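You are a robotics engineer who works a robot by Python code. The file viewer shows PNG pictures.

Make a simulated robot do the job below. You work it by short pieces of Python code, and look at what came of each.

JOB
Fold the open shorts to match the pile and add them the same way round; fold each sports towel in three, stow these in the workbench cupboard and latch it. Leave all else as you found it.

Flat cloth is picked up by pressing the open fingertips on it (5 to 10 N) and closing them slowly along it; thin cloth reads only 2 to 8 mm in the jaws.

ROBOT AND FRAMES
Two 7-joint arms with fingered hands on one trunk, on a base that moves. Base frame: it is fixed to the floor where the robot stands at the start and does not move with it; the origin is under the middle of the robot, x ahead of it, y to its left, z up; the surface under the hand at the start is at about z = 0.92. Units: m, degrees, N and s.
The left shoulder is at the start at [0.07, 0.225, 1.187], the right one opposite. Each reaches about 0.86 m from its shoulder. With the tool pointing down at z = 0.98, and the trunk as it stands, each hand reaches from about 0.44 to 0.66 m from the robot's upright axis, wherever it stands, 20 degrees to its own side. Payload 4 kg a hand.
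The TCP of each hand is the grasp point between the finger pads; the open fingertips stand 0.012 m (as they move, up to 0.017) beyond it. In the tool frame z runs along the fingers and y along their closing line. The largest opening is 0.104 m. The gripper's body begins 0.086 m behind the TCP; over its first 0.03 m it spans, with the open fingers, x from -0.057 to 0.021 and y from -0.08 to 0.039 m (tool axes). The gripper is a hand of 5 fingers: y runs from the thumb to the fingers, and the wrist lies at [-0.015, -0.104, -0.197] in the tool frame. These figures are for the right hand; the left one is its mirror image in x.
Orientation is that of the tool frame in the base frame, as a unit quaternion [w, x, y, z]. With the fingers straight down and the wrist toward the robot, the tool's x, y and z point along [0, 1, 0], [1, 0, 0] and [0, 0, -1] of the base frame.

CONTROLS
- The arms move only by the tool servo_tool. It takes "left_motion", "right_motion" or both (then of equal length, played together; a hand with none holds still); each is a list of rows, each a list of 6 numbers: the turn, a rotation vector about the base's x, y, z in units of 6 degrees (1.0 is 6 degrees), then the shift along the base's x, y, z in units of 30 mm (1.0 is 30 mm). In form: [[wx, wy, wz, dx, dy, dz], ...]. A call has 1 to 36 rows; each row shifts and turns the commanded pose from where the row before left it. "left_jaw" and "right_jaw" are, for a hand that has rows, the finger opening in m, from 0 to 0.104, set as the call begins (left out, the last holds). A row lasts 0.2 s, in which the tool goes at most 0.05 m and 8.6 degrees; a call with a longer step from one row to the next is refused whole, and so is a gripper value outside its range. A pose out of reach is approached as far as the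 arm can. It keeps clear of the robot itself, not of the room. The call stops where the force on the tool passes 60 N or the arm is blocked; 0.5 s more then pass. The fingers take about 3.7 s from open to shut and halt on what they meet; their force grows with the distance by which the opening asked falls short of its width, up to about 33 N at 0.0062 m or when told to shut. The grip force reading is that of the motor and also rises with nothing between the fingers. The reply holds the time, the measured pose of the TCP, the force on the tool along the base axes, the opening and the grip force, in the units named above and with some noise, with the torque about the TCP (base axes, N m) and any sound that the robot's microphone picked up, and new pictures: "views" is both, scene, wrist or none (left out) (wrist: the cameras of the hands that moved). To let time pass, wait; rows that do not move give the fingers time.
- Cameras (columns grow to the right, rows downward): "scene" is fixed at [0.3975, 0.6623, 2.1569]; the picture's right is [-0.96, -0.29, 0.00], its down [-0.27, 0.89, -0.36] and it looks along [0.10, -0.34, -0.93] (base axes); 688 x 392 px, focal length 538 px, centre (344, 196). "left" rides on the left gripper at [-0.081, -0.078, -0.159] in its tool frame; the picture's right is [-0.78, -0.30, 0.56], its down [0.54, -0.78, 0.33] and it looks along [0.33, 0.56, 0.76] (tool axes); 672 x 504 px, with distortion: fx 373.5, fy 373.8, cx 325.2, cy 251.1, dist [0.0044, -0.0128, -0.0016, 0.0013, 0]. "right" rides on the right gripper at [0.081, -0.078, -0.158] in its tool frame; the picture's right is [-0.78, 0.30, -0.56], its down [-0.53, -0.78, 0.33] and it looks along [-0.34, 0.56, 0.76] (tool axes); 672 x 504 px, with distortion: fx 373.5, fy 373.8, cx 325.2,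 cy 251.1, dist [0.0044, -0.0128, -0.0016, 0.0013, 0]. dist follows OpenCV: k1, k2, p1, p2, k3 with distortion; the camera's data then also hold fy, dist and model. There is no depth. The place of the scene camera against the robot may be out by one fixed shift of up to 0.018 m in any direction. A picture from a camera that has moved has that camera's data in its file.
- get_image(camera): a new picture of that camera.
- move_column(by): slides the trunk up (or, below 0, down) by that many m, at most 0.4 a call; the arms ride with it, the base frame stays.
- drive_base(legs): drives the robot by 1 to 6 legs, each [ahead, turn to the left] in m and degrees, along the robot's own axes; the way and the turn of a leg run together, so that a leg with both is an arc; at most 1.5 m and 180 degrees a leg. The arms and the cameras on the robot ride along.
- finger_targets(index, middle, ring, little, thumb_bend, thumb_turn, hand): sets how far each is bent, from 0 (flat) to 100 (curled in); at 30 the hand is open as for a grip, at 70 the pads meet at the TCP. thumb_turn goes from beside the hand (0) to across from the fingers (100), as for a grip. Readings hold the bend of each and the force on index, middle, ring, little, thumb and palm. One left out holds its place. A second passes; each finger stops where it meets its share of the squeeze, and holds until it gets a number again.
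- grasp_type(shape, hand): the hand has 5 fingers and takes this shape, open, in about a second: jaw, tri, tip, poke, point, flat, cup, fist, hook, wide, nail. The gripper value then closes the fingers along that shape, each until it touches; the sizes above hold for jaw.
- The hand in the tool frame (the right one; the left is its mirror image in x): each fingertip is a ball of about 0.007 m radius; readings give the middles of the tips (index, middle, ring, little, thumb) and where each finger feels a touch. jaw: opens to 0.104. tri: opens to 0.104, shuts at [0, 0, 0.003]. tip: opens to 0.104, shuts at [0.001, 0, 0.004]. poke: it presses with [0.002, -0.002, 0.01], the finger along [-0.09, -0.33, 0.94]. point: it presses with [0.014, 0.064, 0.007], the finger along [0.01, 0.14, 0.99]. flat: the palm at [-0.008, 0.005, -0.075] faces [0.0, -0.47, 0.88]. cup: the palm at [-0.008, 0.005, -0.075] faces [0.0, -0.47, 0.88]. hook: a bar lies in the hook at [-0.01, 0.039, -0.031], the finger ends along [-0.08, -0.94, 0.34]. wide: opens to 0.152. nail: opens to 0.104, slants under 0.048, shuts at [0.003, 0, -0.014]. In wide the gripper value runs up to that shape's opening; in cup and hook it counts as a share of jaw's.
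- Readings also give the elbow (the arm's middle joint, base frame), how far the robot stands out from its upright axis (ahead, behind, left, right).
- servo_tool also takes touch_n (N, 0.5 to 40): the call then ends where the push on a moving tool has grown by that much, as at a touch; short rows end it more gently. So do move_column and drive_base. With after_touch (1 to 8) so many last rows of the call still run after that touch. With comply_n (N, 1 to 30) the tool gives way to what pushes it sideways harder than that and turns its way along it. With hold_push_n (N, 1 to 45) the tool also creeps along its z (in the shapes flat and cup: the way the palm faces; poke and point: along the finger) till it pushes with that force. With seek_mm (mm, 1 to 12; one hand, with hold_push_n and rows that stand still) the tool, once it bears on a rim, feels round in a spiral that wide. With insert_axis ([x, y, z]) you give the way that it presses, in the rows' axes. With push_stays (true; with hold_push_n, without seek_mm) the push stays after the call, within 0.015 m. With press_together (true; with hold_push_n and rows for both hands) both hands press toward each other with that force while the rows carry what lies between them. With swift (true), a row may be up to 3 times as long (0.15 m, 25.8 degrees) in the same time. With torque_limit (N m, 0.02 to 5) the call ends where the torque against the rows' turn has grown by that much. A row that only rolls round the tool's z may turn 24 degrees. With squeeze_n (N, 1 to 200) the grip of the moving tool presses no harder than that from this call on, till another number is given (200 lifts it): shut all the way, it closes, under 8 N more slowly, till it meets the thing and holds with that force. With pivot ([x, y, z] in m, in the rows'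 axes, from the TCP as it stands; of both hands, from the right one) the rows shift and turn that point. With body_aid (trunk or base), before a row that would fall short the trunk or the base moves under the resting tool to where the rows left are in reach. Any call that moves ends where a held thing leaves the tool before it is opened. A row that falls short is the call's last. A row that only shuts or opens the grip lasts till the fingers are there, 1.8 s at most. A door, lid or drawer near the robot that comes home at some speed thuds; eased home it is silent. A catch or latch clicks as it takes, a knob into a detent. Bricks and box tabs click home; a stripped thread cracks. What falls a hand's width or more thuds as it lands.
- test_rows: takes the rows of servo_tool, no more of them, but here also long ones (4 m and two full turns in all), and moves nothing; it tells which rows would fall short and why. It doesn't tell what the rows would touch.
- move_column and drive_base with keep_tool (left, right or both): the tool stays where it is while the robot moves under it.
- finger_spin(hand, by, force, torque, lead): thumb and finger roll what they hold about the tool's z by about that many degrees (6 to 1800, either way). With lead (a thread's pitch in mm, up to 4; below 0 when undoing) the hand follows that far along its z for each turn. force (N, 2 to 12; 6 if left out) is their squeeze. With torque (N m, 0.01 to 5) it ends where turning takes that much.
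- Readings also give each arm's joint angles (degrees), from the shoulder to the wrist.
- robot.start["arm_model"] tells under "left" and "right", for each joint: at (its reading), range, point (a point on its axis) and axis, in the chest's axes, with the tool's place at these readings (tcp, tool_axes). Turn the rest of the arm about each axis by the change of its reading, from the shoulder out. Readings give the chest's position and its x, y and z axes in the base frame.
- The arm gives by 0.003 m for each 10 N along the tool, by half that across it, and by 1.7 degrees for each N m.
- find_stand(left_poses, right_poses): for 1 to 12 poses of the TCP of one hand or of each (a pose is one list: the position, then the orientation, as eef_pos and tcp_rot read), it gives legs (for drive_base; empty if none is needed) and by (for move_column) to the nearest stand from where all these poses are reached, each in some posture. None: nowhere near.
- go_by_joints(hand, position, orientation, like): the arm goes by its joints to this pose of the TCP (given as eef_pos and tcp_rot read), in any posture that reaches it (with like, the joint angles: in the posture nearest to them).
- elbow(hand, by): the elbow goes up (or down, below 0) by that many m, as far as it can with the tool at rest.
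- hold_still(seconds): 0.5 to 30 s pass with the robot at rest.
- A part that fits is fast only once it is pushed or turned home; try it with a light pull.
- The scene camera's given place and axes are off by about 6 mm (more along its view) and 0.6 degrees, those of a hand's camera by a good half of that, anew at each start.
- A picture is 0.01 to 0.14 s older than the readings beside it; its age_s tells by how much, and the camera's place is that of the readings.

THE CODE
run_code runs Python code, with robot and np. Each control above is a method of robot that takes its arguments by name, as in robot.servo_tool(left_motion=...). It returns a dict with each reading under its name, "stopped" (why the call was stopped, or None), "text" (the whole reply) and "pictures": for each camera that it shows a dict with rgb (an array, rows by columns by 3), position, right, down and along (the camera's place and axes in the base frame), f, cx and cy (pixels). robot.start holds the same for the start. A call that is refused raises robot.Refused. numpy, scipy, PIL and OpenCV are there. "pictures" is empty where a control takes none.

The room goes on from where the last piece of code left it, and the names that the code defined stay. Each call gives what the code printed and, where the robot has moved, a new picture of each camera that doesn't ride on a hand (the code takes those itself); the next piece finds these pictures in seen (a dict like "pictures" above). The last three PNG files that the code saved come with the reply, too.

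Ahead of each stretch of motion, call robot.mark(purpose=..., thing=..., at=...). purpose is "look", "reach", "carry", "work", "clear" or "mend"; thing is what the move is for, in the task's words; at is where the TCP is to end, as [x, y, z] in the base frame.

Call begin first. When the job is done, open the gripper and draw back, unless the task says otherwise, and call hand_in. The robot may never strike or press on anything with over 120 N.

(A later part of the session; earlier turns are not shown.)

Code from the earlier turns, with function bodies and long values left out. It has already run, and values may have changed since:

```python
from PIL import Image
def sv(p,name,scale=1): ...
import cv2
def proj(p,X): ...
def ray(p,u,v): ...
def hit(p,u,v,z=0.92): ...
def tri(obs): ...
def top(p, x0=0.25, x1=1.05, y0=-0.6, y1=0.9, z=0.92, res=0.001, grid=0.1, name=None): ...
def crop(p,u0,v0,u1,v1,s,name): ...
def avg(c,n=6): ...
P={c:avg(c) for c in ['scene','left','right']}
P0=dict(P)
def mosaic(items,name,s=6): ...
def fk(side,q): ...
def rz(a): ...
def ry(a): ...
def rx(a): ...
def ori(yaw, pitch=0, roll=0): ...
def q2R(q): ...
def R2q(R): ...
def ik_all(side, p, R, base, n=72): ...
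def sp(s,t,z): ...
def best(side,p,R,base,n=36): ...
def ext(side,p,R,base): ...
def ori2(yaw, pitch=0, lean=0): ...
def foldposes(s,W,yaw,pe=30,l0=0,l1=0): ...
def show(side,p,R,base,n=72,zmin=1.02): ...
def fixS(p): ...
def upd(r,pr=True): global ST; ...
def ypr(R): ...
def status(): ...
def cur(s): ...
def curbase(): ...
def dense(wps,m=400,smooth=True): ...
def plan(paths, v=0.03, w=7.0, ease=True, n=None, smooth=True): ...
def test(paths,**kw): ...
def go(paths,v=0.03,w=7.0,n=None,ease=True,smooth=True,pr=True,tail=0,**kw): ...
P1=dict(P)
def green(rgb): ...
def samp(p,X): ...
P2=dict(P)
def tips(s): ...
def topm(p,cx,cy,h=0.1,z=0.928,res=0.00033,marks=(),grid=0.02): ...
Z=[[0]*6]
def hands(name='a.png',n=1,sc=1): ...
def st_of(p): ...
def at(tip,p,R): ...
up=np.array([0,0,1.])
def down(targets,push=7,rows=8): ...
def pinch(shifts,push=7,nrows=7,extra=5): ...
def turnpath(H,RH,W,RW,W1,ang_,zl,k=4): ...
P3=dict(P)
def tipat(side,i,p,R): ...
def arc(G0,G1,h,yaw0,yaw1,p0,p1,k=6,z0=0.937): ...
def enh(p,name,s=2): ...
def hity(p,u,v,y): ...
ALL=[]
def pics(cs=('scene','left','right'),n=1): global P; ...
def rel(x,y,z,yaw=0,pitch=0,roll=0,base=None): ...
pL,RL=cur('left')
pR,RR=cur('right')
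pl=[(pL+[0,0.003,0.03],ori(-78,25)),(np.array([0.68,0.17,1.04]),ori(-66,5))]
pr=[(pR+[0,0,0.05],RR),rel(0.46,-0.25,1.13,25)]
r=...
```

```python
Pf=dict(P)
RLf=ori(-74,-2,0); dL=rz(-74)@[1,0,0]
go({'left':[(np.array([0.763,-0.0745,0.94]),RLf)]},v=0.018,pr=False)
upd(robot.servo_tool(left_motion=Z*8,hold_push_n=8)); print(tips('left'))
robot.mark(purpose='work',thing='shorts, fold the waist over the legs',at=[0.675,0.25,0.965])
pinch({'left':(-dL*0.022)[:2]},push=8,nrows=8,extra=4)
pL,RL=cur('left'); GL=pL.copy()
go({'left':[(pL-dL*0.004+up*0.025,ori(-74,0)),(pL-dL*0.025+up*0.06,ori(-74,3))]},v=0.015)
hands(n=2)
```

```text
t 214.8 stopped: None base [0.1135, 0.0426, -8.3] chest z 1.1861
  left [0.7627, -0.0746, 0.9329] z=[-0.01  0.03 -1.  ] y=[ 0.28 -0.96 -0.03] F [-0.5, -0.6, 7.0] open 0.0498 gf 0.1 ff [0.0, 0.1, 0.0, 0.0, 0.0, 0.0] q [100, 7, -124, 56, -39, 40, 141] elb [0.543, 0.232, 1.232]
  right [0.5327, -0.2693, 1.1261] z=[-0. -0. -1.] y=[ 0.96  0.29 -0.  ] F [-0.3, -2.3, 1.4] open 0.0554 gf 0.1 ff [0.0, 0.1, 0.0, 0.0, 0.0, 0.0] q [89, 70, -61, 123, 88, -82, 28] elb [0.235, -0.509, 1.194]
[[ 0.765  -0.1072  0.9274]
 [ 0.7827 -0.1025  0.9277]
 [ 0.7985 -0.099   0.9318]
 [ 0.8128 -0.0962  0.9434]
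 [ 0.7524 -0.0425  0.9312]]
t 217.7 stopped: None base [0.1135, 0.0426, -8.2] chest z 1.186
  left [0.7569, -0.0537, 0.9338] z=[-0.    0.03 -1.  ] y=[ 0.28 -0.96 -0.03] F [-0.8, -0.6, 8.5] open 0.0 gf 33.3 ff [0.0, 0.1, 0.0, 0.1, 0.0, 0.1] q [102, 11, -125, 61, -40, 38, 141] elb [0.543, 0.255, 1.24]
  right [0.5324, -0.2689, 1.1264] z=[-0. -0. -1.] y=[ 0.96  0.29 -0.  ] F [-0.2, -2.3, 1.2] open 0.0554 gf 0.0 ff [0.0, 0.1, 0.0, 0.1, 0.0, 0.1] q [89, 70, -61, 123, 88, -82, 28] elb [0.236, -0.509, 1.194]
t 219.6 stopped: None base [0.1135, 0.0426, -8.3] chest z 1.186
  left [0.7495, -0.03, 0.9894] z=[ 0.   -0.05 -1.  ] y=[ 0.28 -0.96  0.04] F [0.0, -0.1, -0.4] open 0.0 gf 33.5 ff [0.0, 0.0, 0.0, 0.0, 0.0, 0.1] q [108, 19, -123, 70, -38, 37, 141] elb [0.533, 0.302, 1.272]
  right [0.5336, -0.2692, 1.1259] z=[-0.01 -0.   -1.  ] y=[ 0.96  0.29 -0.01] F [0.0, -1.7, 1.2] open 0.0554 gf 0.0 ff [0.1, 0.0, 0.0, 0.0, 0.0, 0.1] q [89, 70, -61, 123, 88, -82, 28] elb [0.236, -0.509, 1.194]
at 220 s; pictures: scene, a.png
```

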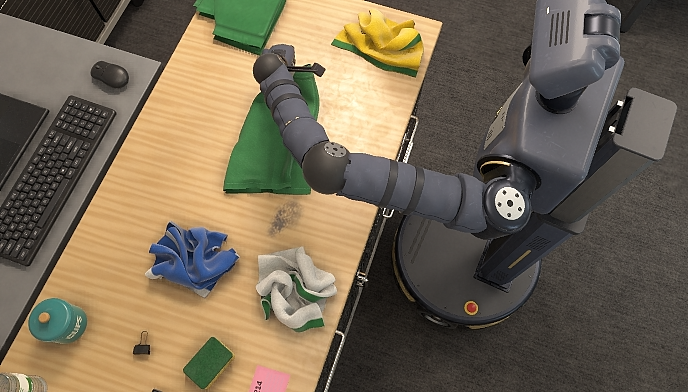

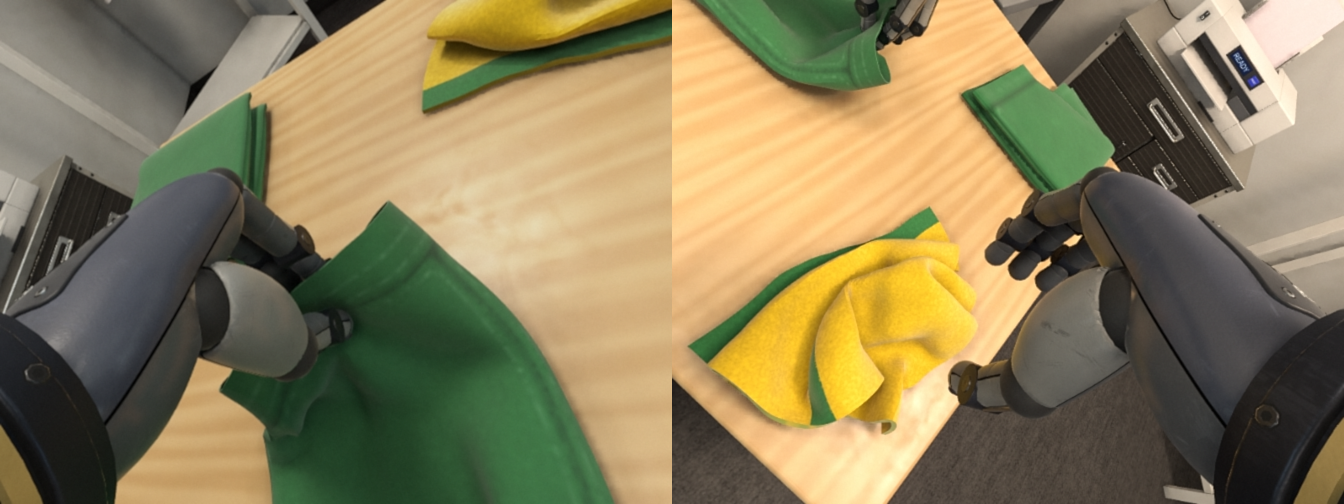

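```python
pics(('right',),n=6); Rr=P['right']; S0=fixS(P0['scene'])
crop(Rr,280,50,460,210,7,'a.png')
print('A',tri([(P0['right'],342.1,124.6),(S0,260.2,48.6)]))
print('B',tri([(P0['right'],368.9,73),(S0,212.4,33.7)]))
print('C',tri([(P0['right'],409.7,78.7),(S0,193.1,5.6)]),tri([(P0['right'],403.6,76.1),(S0,196.3,10.5)]))
crop(P3['left'],185,0,325,110,8,'b.png')
top(Rr,x0=0.8,x1=1.15,y0=-0.42,y1=-0.05,z=0.955,res=0.0004,grid=0.05,name='c.png');
```

```text
A (array([ 0.87507674, -0.11439796,  0.94234057]), [0.00027819099680391495, 0.00027819099680412193])
B (array([ 1.01439842, -0.11858852,  0.94659992]), [0.0011708156081144284, 0.0011708156081140957])
C (array([ 1.10452904, -0.19501524,  0.94142964]), [0.0013394866601951108, 0.0013394866601949404]) (array([ 1.08720056, -0.17928761,  0.94552319]), [0.001076601501543634, 0.0010766015015437262])
at 220 s; pictures: a.png, b.png, c.png
```

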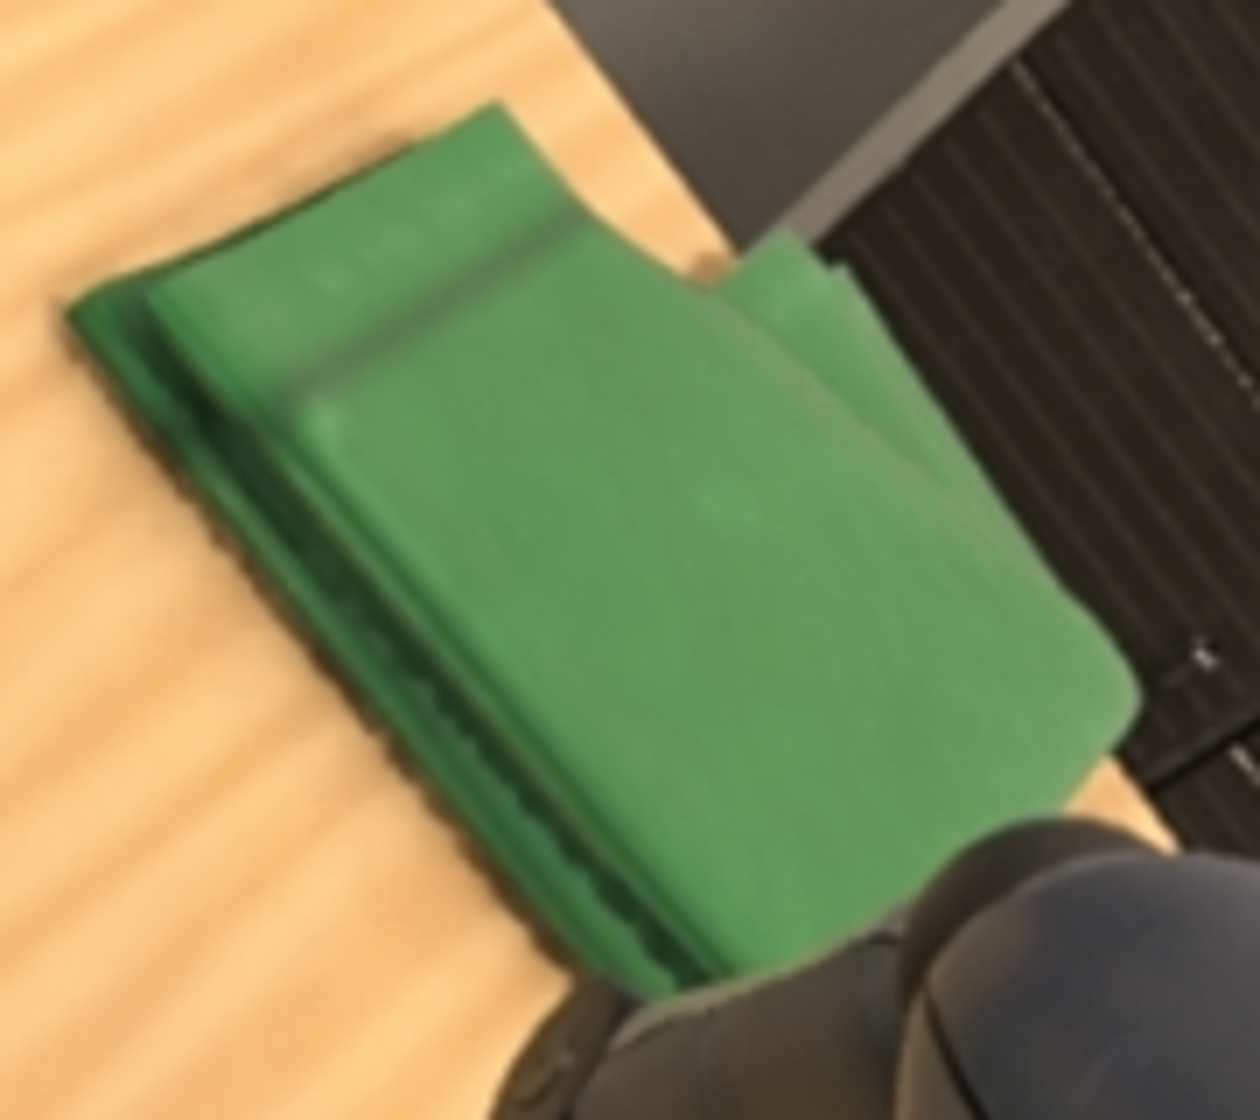

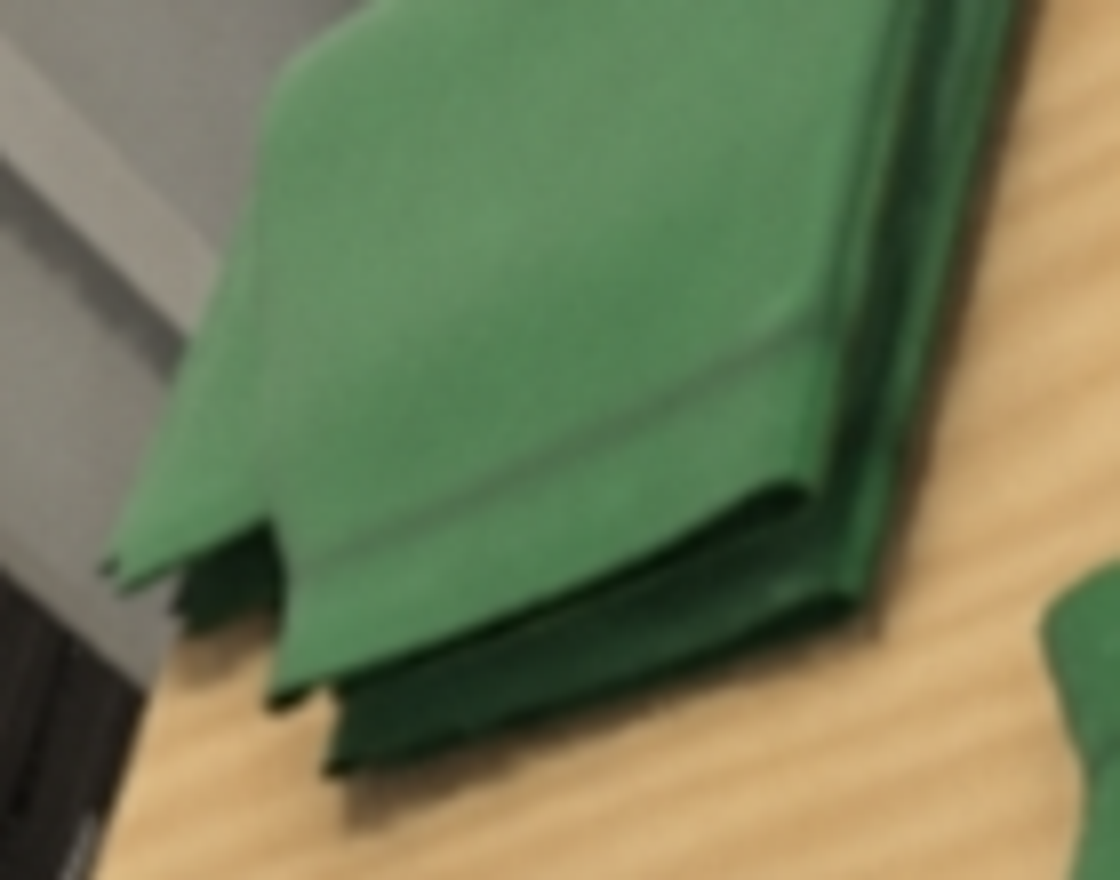

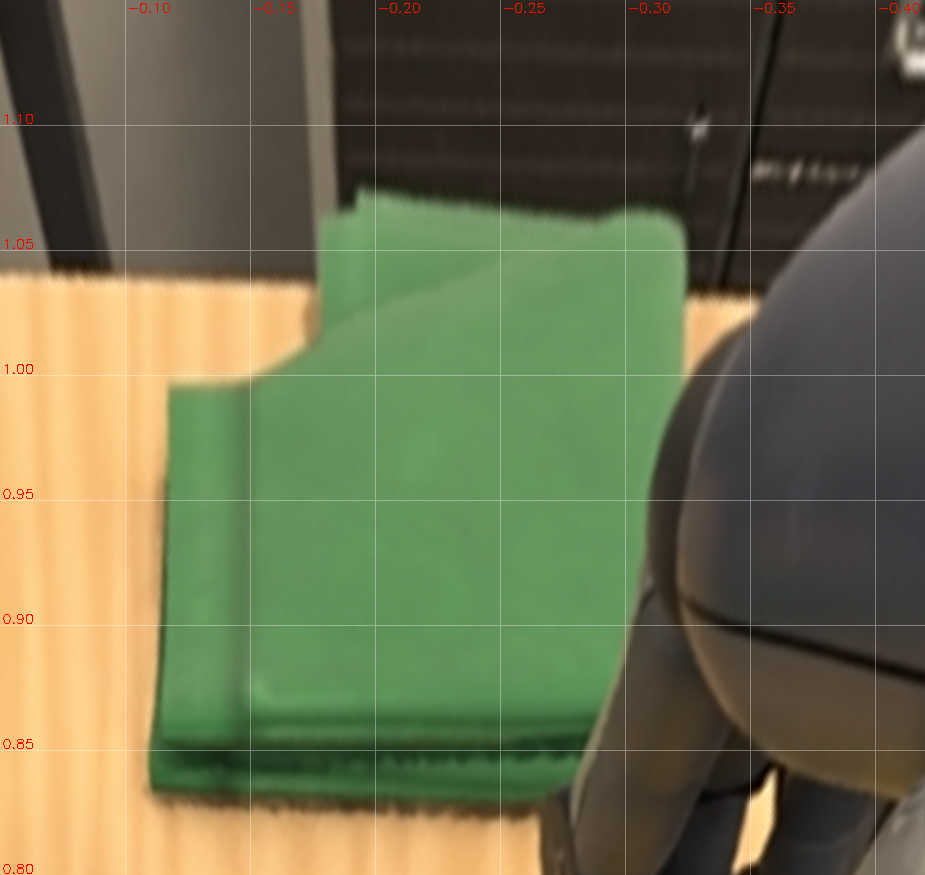

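```python
u=np.array([0.269,-0.963,0]); C=np.array([0.754,-0.055,0])-u*0.177
def ap(d,z,pitch): return (C-u*d+up*z,ori(-74.4,pitch))
pl=[ap(-0.095,1.055,10),ap(-0.02,1.085,18),ap(0.06,1.075,27),ap(0.13,1.03,35),ap(0.175,0.965,40)]
r=test({'left':pl},v=0.02)
if 'every row' in r['text']:
    go({'left':pl},v=0.02); hands(n=2); top(P['scene'],0.55,0.9,-0.05,0.42,z=0.94,res=0.0005,grid=0.05,name='b.png');
```

```text
23 rows: every row is in reach
left fingertips at the last pose, as now bent (base frame): [[0.656, 0.275, 0.966], [0.672, 0.281, 0.964], [0.687, 0.293, 0.965], [0.699, 0.303, 0.976], [0.659, 0.29, 0.958]]
t 224.8 stopped: None base [0.1135, 0.0426, -8.3] chest z 1.186
  left [0.6598, 0.2841, 0.965] z=[ 0.18 -0.62 -0.77] y=[ 0.21 -0.74  0.64] F [-0.2, -0.4, 0.0] open 0.0 gf 32.7 ff [0.0, 0.0, 0.1, 0.0, 0.0, 0.1] q [82, 79, -105, 90, -1, 53, 71] elb [0.341, 0.562, 1.17]
  right [0.5336, -0.2691, 1.1259] z=[-0. -0. -1.] y=[ 0.96  0.29 -0.  ] F [0.0, -2.0, 1.2] open 0.0554 gf 0.1 ff [0.0, 0.0, 0.1, 0.0, 0.1, 0.1] q [89, 70, -61, 123, 88, -82, 28] elb [0.235, -0.509, 1.194]
at 225 s; pictures: scene, a.png, b.png
```

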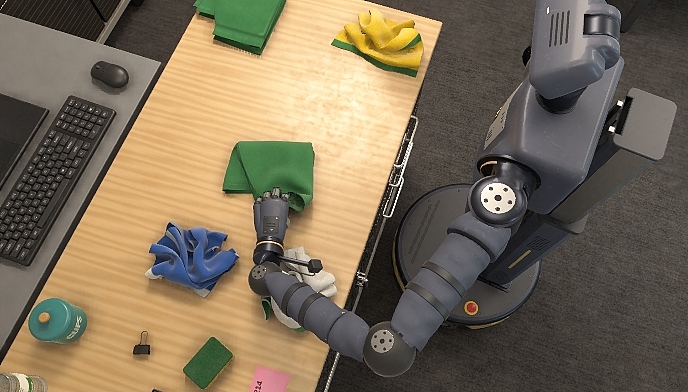

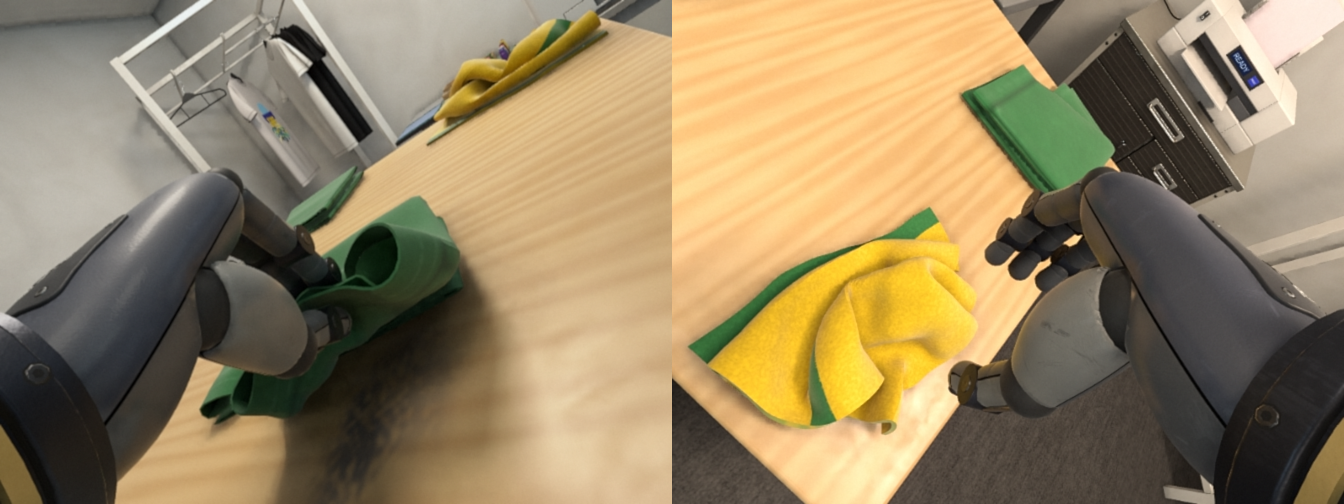

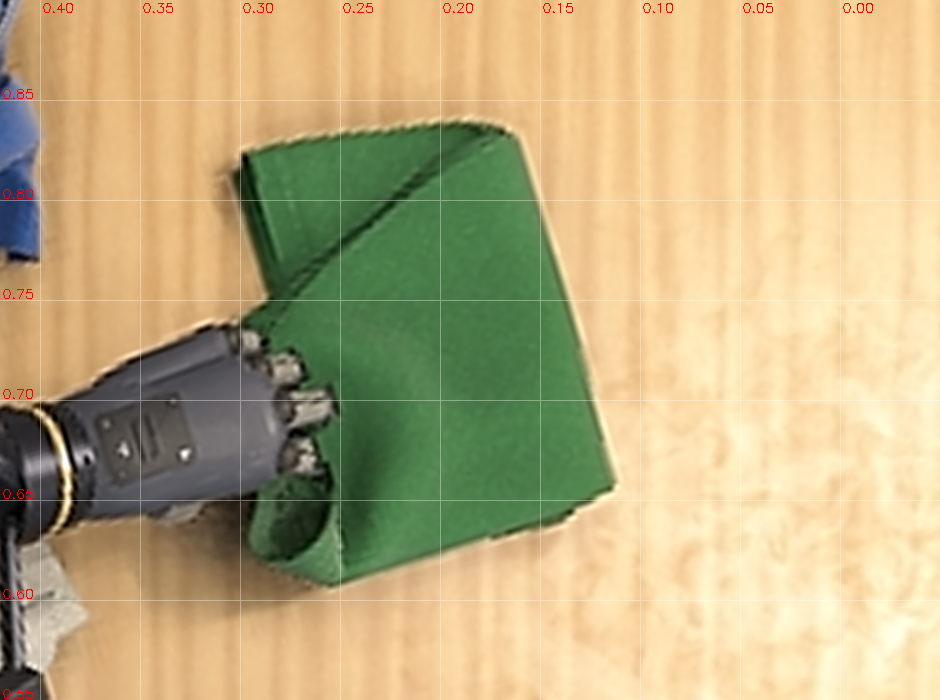

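```python
pL,RL=cur('left')
go({'left':[(pL-up*0.008,ori(-74.4,42))]},n=3,ease=False,pr=False)
pL,RL=cur('left')
robot.mark(purpose='clear',thing='shorts',at=rel(0.46,0.25,1.13,-25)[0].tolist())
go({'left':[(pL,RL)]},n=4,ease=False,left_jaw=0.03,pr=False)
go({'left':[(pL-u*0.045+up*0.002,ori(-74.4,38)),(pL-u*0.06+up*0.07,ori(-65,20)),(np.array([0.60,0.30,1.12]),ori(-33,0))]},v=0.022)
hands(n=2); top(P['scene'],0.55,0.9,-0.05,0.42,z=0.94,res=0.0005,grid=0.05,name='b.png');
```

```text
t 232.6 stopped: None base [0.1135, 0.0426, -8.3] chest z 1.1862
  left [0.5992, 0.2999, 1.1203] z=[ 0. -0. -1.] y=[ 0.84 -0.55  0.  ] F [-0.8, 0.9, -1.6] open 0.0304 gf 0.0 ff [0.1, 0.0, 0.0, 0.0, 0.0, 0.1] q [5, 135, -7, 121, -42, 32, 169] elb [0.251, 0.488, 1.419]
  right [0.5334, -0.2692, 1.1261] z=[-0. -0. -1.] y=[ 0.96  0.29 -0.  ] F [-0.3, -2.3, 0.7] open 0.0554 gf 0.0 ff [0.0, 0.1, 0.0, 0.0, 0.1, 0.1] q [89, 70, -61, 123, 88, -82, 28] elb [0.235, -0.509, 1.194]
at 233 s; pictures: scene, a.png, b.png
```

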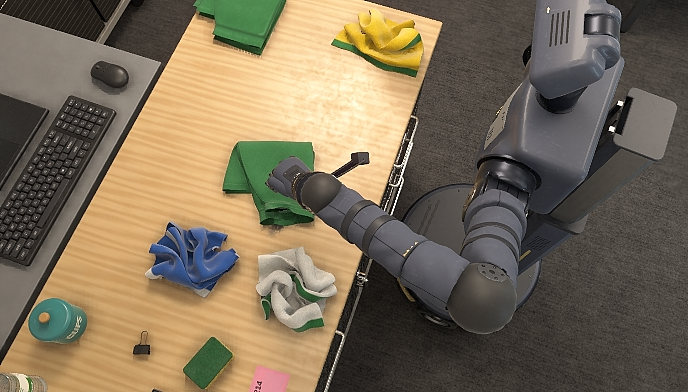

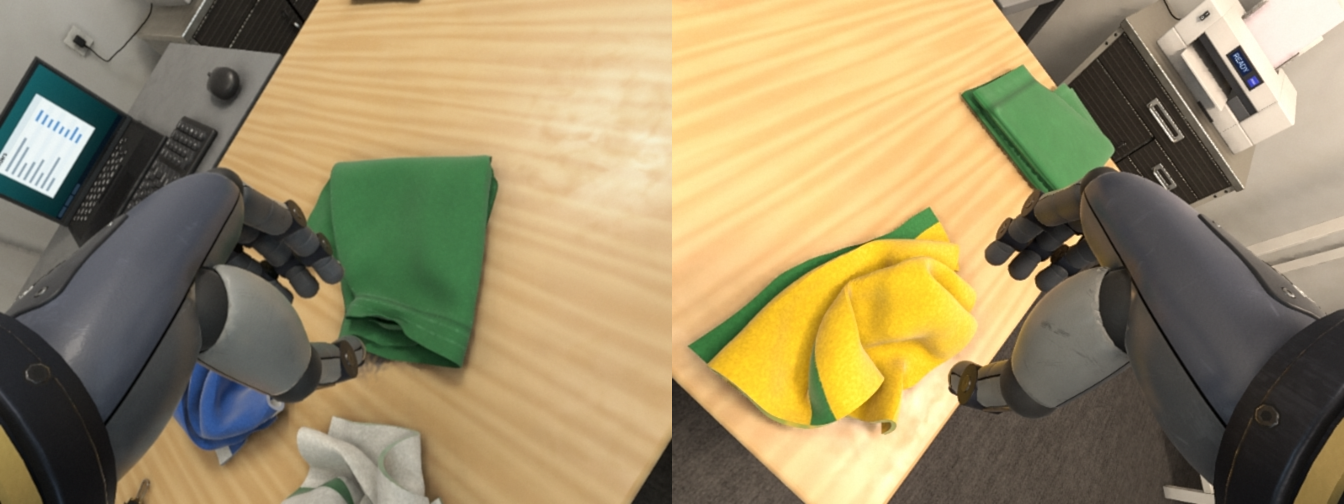

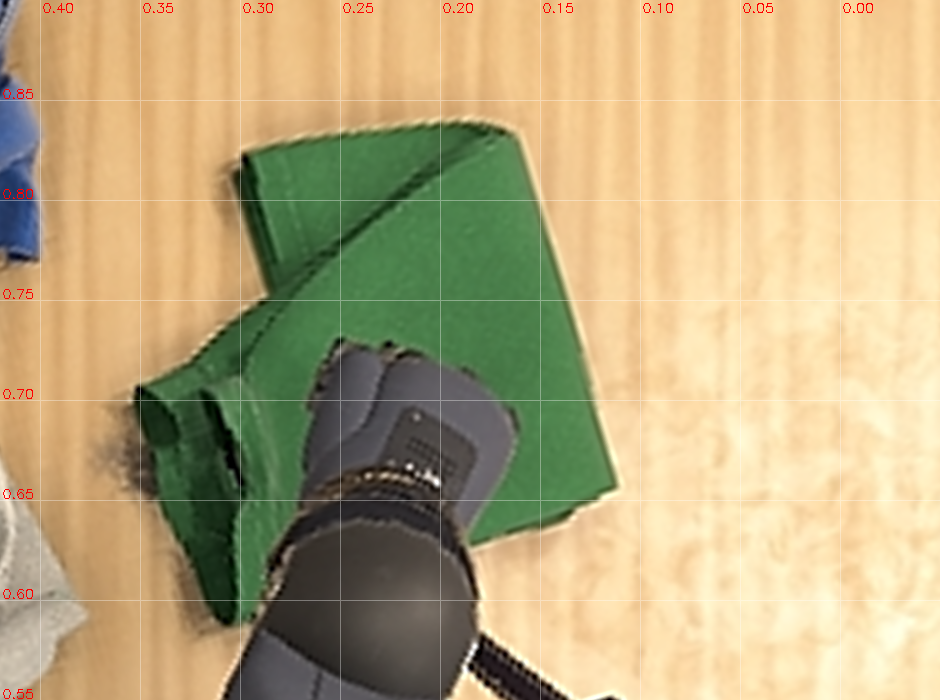

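```python
print(len(ALL))
ims=[]
for i,(c,p) in enumerate(ALL):
    im=top(p,x0=-1.0,x1=2.8,y0=-3.0,y1=0.0,z=0.0,res=0.008,grid=0.5)
    cv2.putText(im,str(i),(150,460),0,1,(0,255,255),2); ims.append(im)
while len(ims)%5: ims.append(ims[0]*0)
Image.fromarray(np.vstack([np.hstack(ims[i:i+5]) for i in range(0,len(ims),5)])).save('a.png')
```

```text
17
at 233 s; pictures: a.png
```

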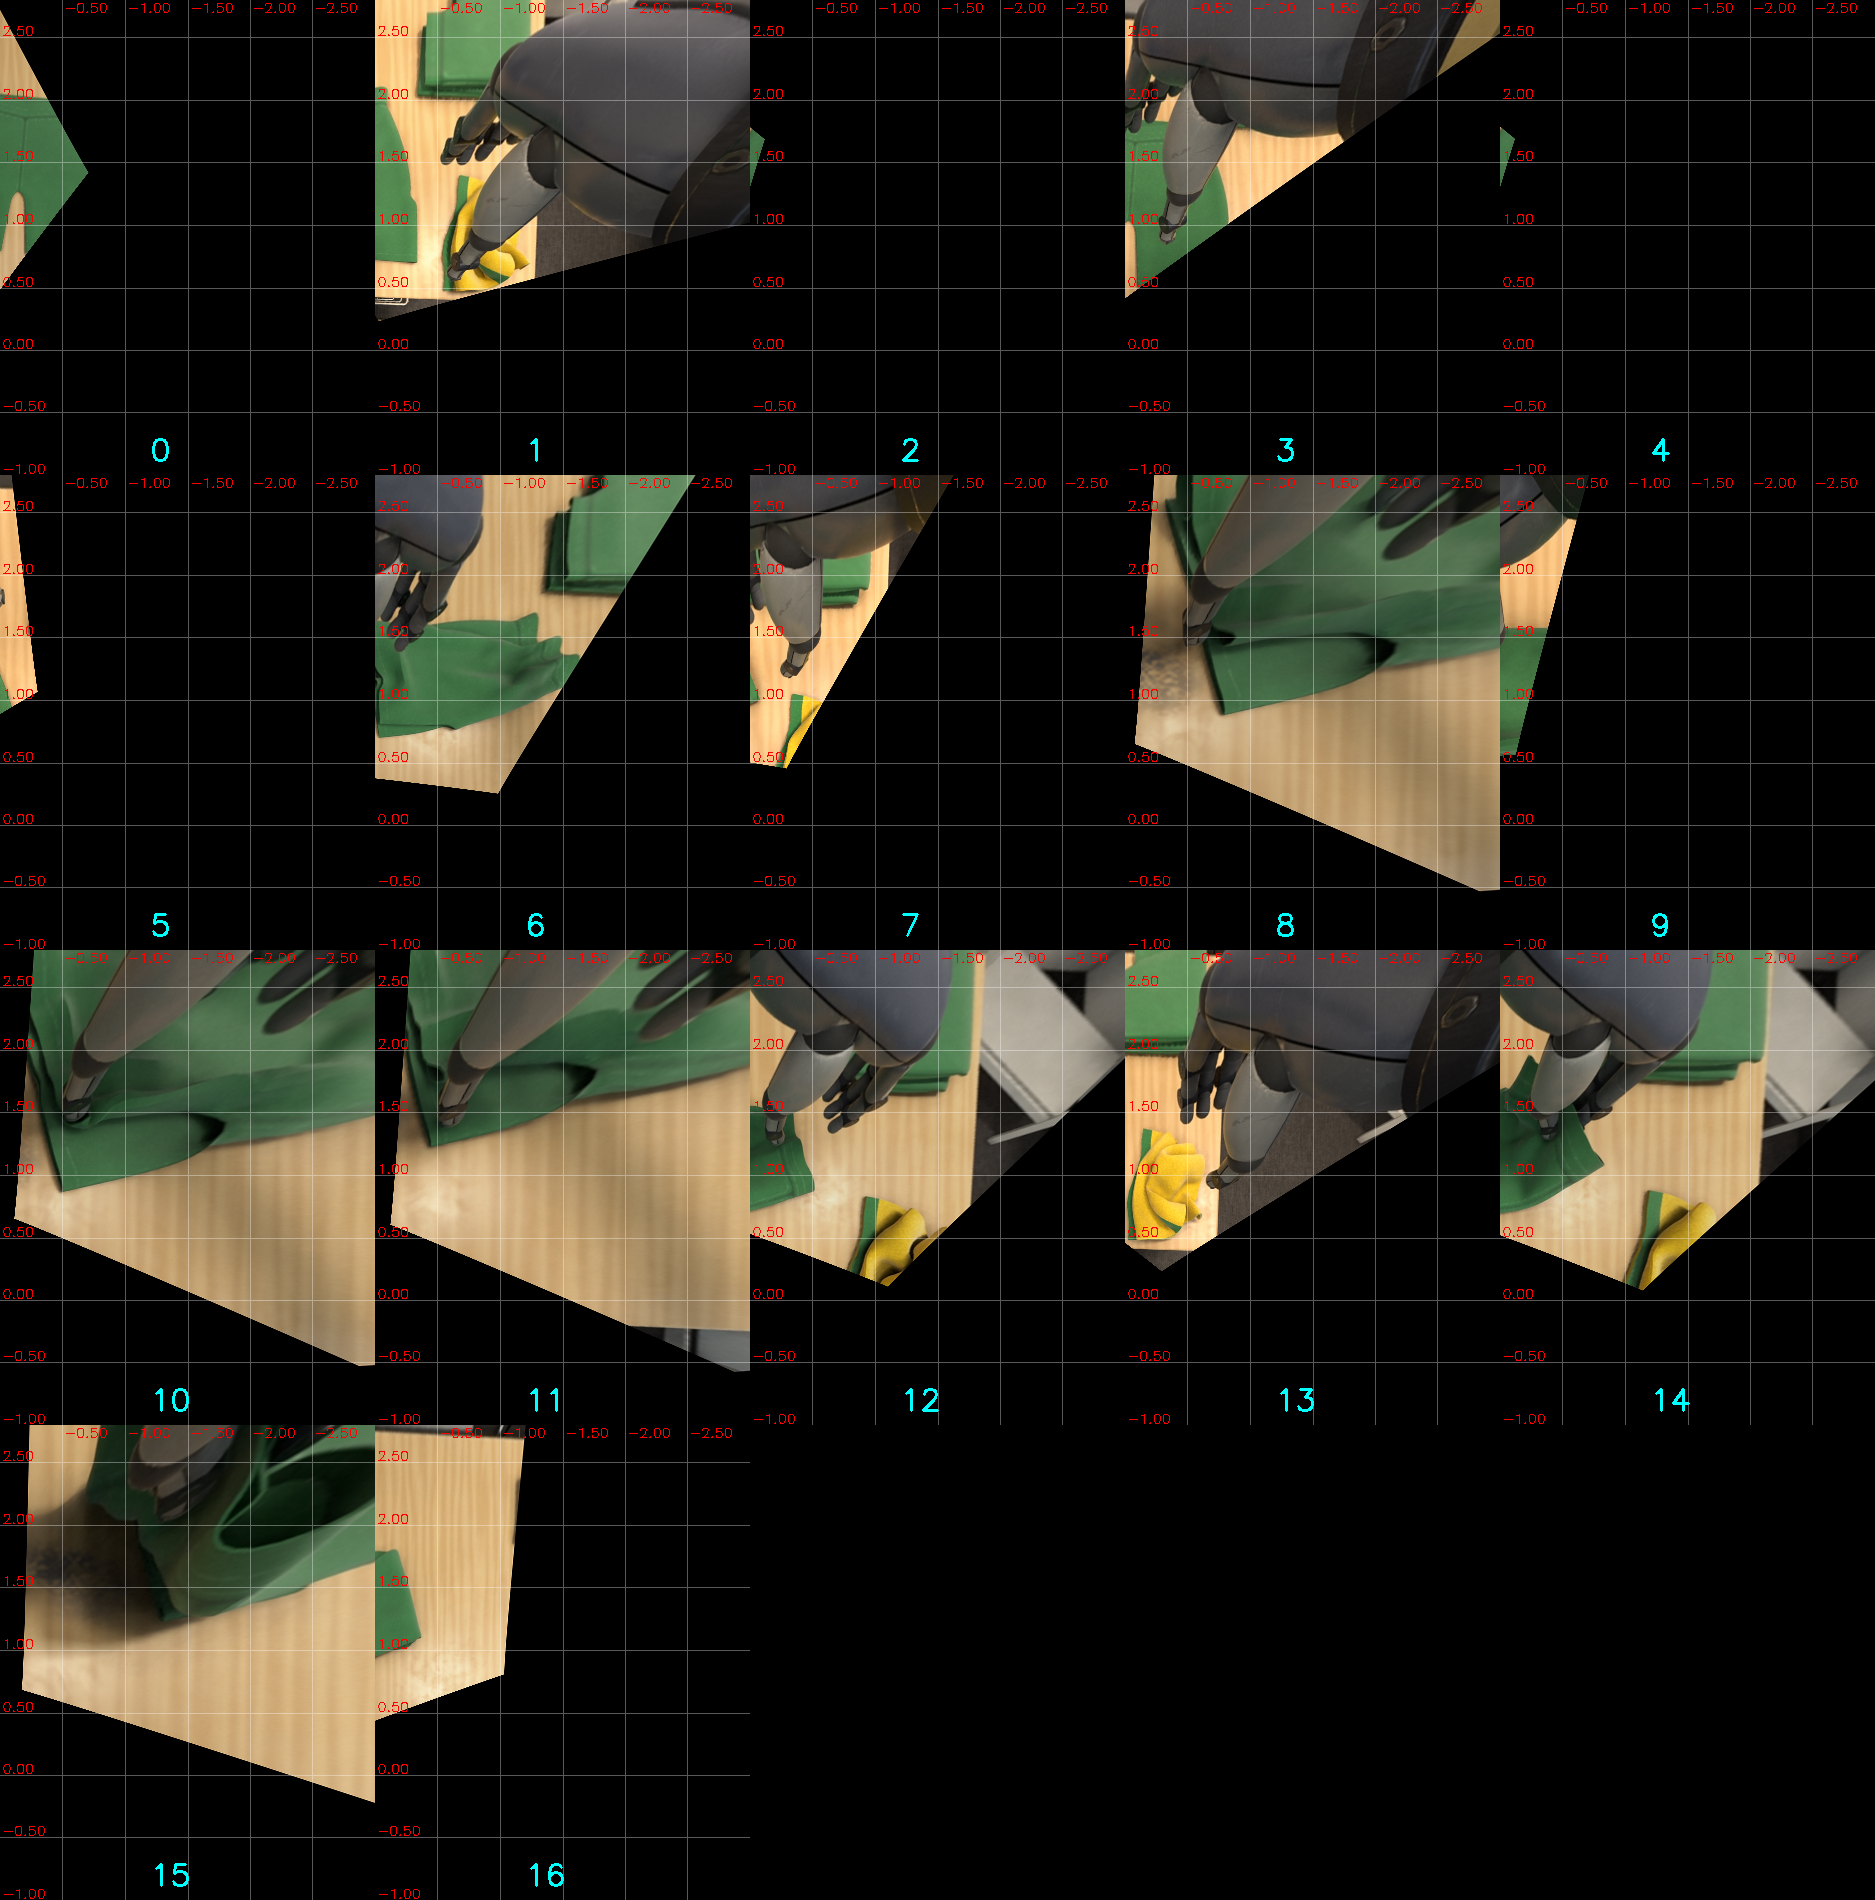

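```python
p,R=rel(0.46,0.25,1.13,-25)
robot.mark(purpose='reach',thing='folded shorts, from the right end of the bench',at=[0.69,0.14,1.0])
upd(robot.go_by_joints(hand='left',position=p.tolist(),orientation=R2q(R),like=[89,70,-61,123,88,-82,28]),False)
upd(robot.drive_base(legs=[[0,-84]]))
hands(n=2)
ims=[top(P[c],x0=-1.2,x1=2.0,y0=-2.6,y1=0.0,z=0.0,res=0.004,grid=0.2) for c in('left','right')]
Image.fromarray(np.hstack(ims)).save('b.png')
top(P['scene'],0.55,0.9,-0.05,0.42,z=0.94,res=0.0005,grid=0.05,name='c.png');
```

```text
t 240.3 stopped: None base [0.1174, 0.0414, -90.1] chest z 1.1833
  left [0.3637, -0.4152, 1.1294] z=[ 0.  0. -1.] y=[-0.42 -0.91 -0.  ] F [-1.0, 0.8, 0.2] open 0.0304 gf 0.0 ff [0.1, 0.1, 0.1, 0.1, 0.1, 0.0] q [89, 70, -59, 123, 88, -83, 29] elb [0.643, -0.159, 1.19]
  right [-0.1345, -0.4155, 1.1263] z=[-0.  0. -1.] y=[ 0.42 -0.91 -0.  ] F [-1.0, 0.0, 2.1] open 0.0554 gf 0.0 ff [0.1, 0.0, 0.1, 0.0, 0.0, 0.1] q [92, 70, -63, 123, 89, -81, 28] elb [-0.415, -0.153, 1.196]
at 240 s; pictures: scene, a.png, b.png, c.png
```

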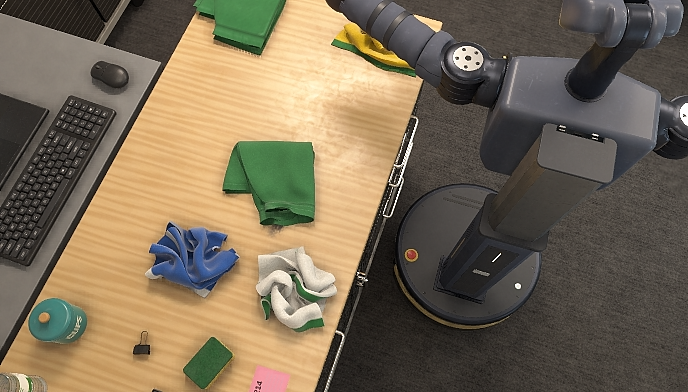

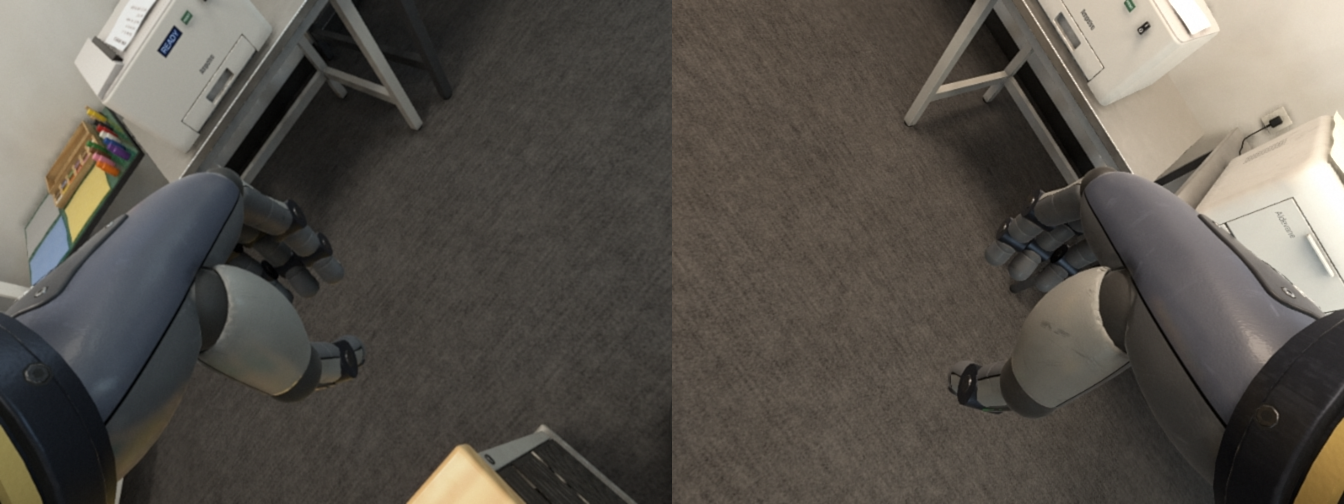

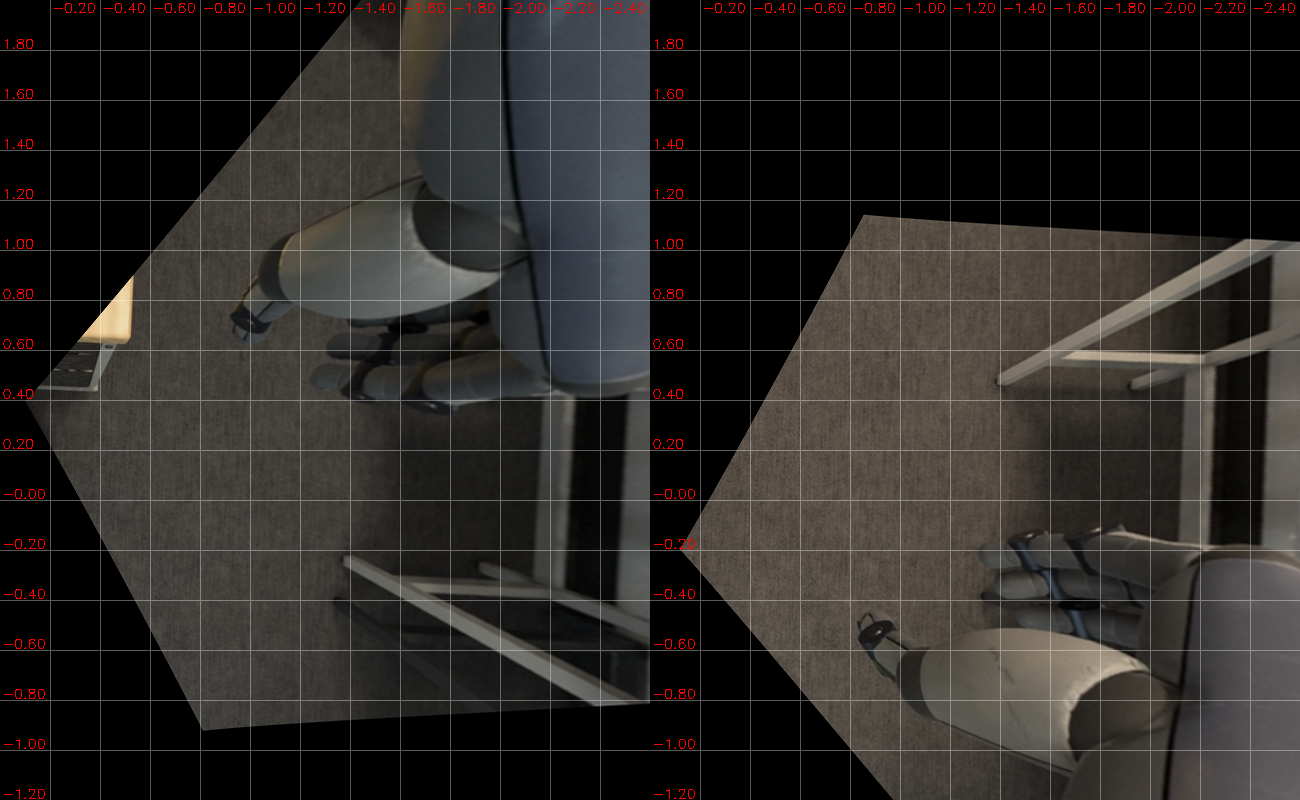

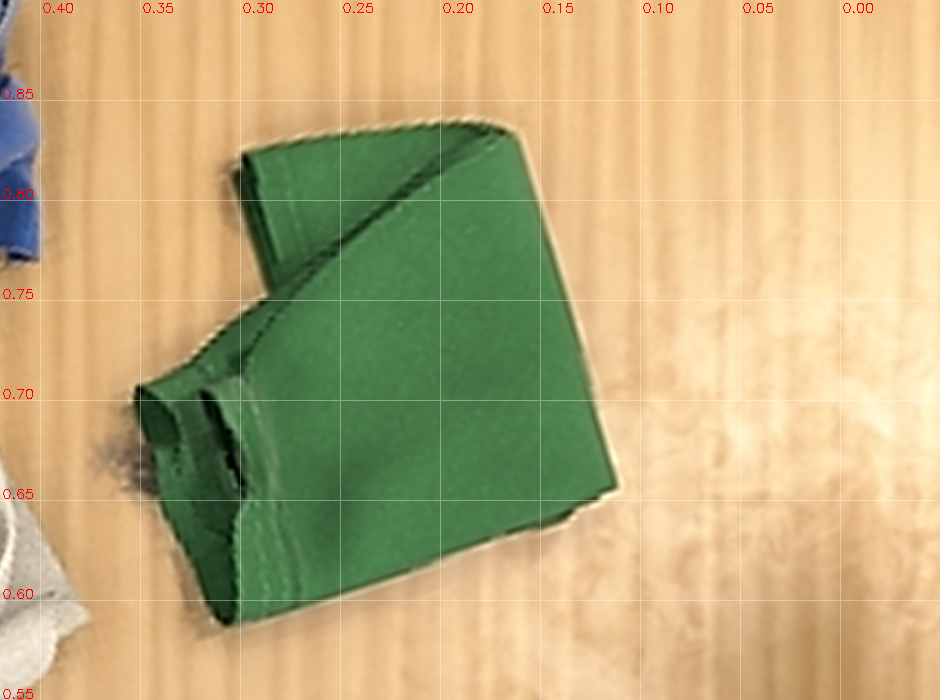

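```python
upd(robot.drive_base(legs=[[0.51,0],[0.369,90]]))
hands(n=2)
ims=[top(P[c],x0=0.0,x1=2.6,y0=-2.2,y1=0.0,z=0.0,res=0.004,grid=0.2) for c in('left','right')]
Image.fromarray(np.hstack(ims)).save('b.png')
```

```text
t 247.5 stopped: None base [0.3561, -0.7011, 1.2] chest z 1.1833
  left [0.8127, -0.4434, 1.1291] z=[-0.  0. -1.] y=[ 0.92 -0.4  -0.  ] F [-1.8, 2.5, -0.8] open 0.0304 gf 0.0 ff [0.0, 0.1, 0.1, 0.0, 0.0, 0.0] q [88, 70, -59, 123, 88, -83, 29] elb [0.55, -0.169, 1.19]
  right [0.824, -0.9416, 1.1261] z=[-0.   -0.01 -1.  ] y=[ 0.9   0.44 -0.01] F [0.4, 0.3, 1.5] open 0.0554 gf 0.0 ff [0.0, 0.1, 0.1, 0.0, 0.0, 0.0] q [92, 70, -63, 123, 89, -81, 28] elb [0.568, -1.227, 1.196]
at 248 s; pictures: scene, a.png, b.png
```

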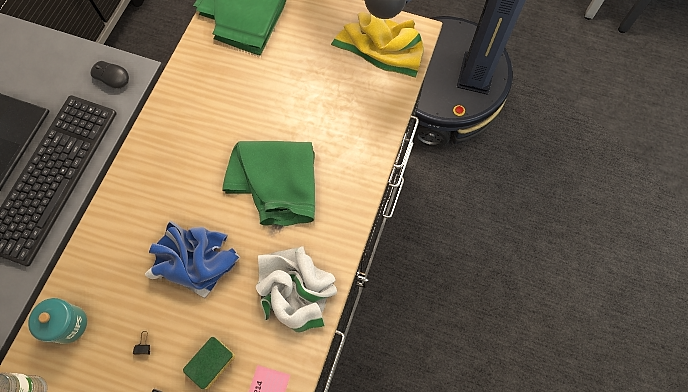

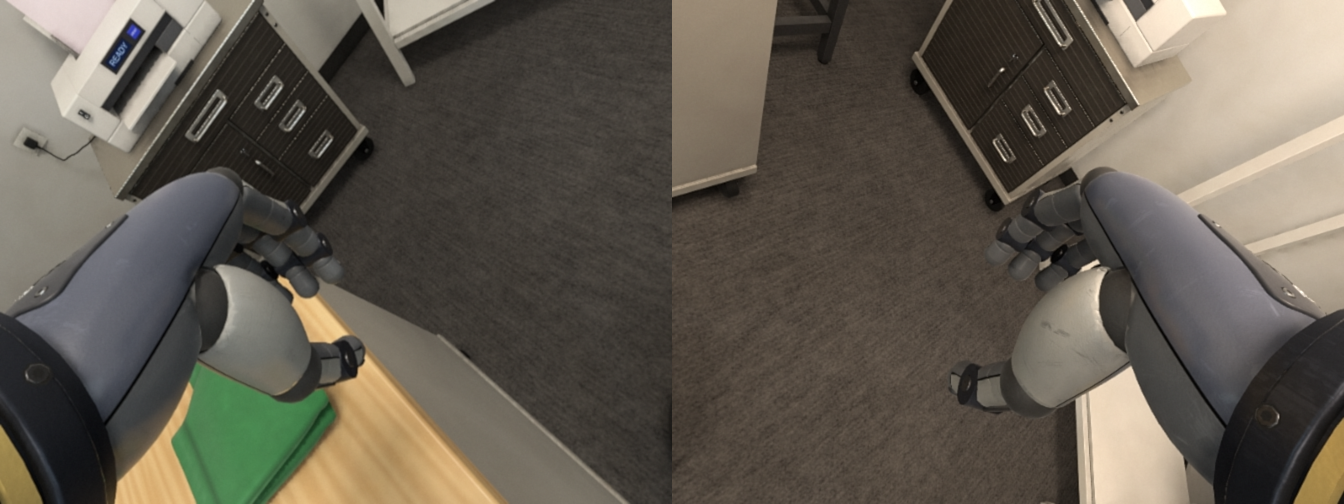

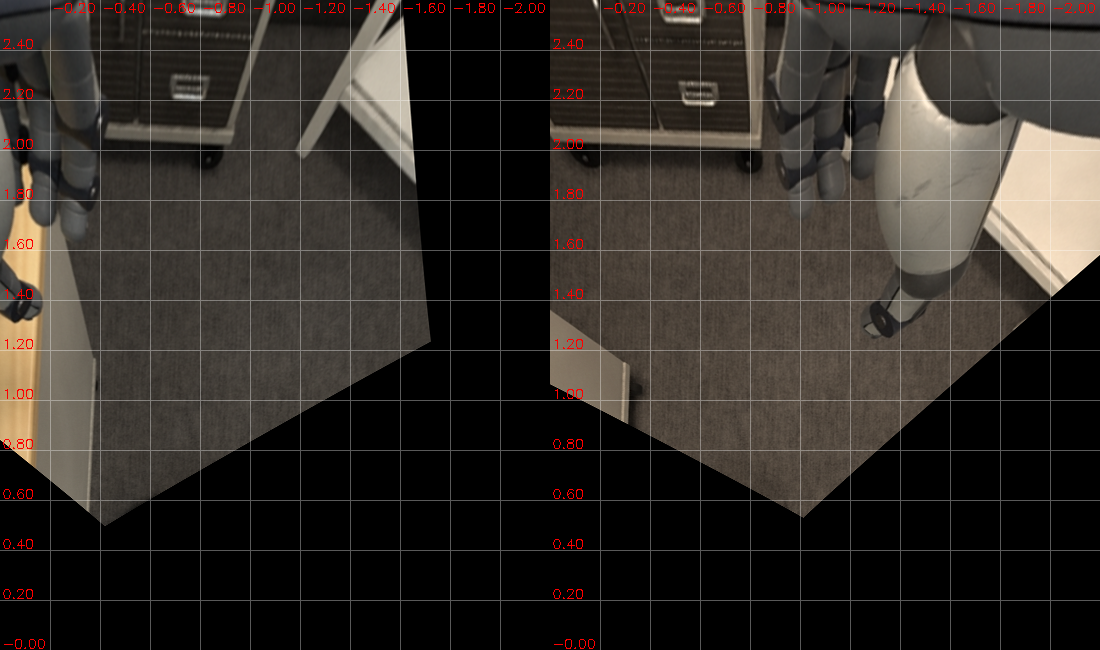

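```python
Pend=dict(P)
upd(robot.drive_base(legs=[[0.425,-1.2],[0.05,93]]))
hands(n=2)
ff=rz(104.8)@[1,0,0]; fl=rz(14.8)@[1,0,0]
F0=np.array([0.652,0.118,0]); b=curbase()
gL=F0+fl*0.025+ff*0.02+up*0.945; gR=F0+fl*0.162+ff*0.02+up*0.945
for pit in (15,22):
    show('left',gL,ori(104.8-20,pit),b); show('right',gR,ori(104.8+20,pit),b)
```

```text
t 254.1 stopped: None base [0.813, -0.6689, 91.3] chest z 1.1833
  left [0.5542, -0.2159, 1.1295] z=[-0. -0. -1.] y=[ 0.4   0.92 -0.  ] F [-1.4, -1.7, -1.5] open 0.0304 gf 0.0 ff [0.1, 0.0, 0.1, 0.0, 0.0, 0.1] q [88, 70, -59, 123, 88, -83, 29] elb [0.28, -0.479, 1.19]
  right [1.0529, -0.2048, 1.1258] z=[ 0. -0. -1.] y=[-0.44  0.9  -0.  ] F [0.8, -0.6, -0.1] open 0.0554 gf 0.1 ff [0.0, 0.1, 0.0, 0.0, 0.0, 0.0] q [92, 70, -63, 123, 89, -81, 28] elb [1.338, -0.461, 1.196]
left [0.671 0.144 0.945] ext 0.605 m 38 [  89.   15. -107.   46. -114.   33. -134.] elb [ 0.51 -0.28  1.17]
left [0.671 0.144 0.945] ext 0.605 m 39 [ 83.  16. -91.  46.  56. -38.  41.] elb [ 0.51 -0.28  1.15]
right [0.804 0.179 0.945] none ext 0.674
left [0.671 0.144 0.945] ext 0.589 m 32 [  90.   18. -113.   54. -132.   28. -112.] elb [ 0.5  -0.29  1.18]
left [0.671 0.144 0.945] ext 0.589 m 42 [ 81.  19. -92.  54.  41. -35.  55.] elb [ 0.49 -0.29  1.14]
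right [0.804 0.179 0.945] none ext 0.659
at 254 s; pictures: scene, a.png
```

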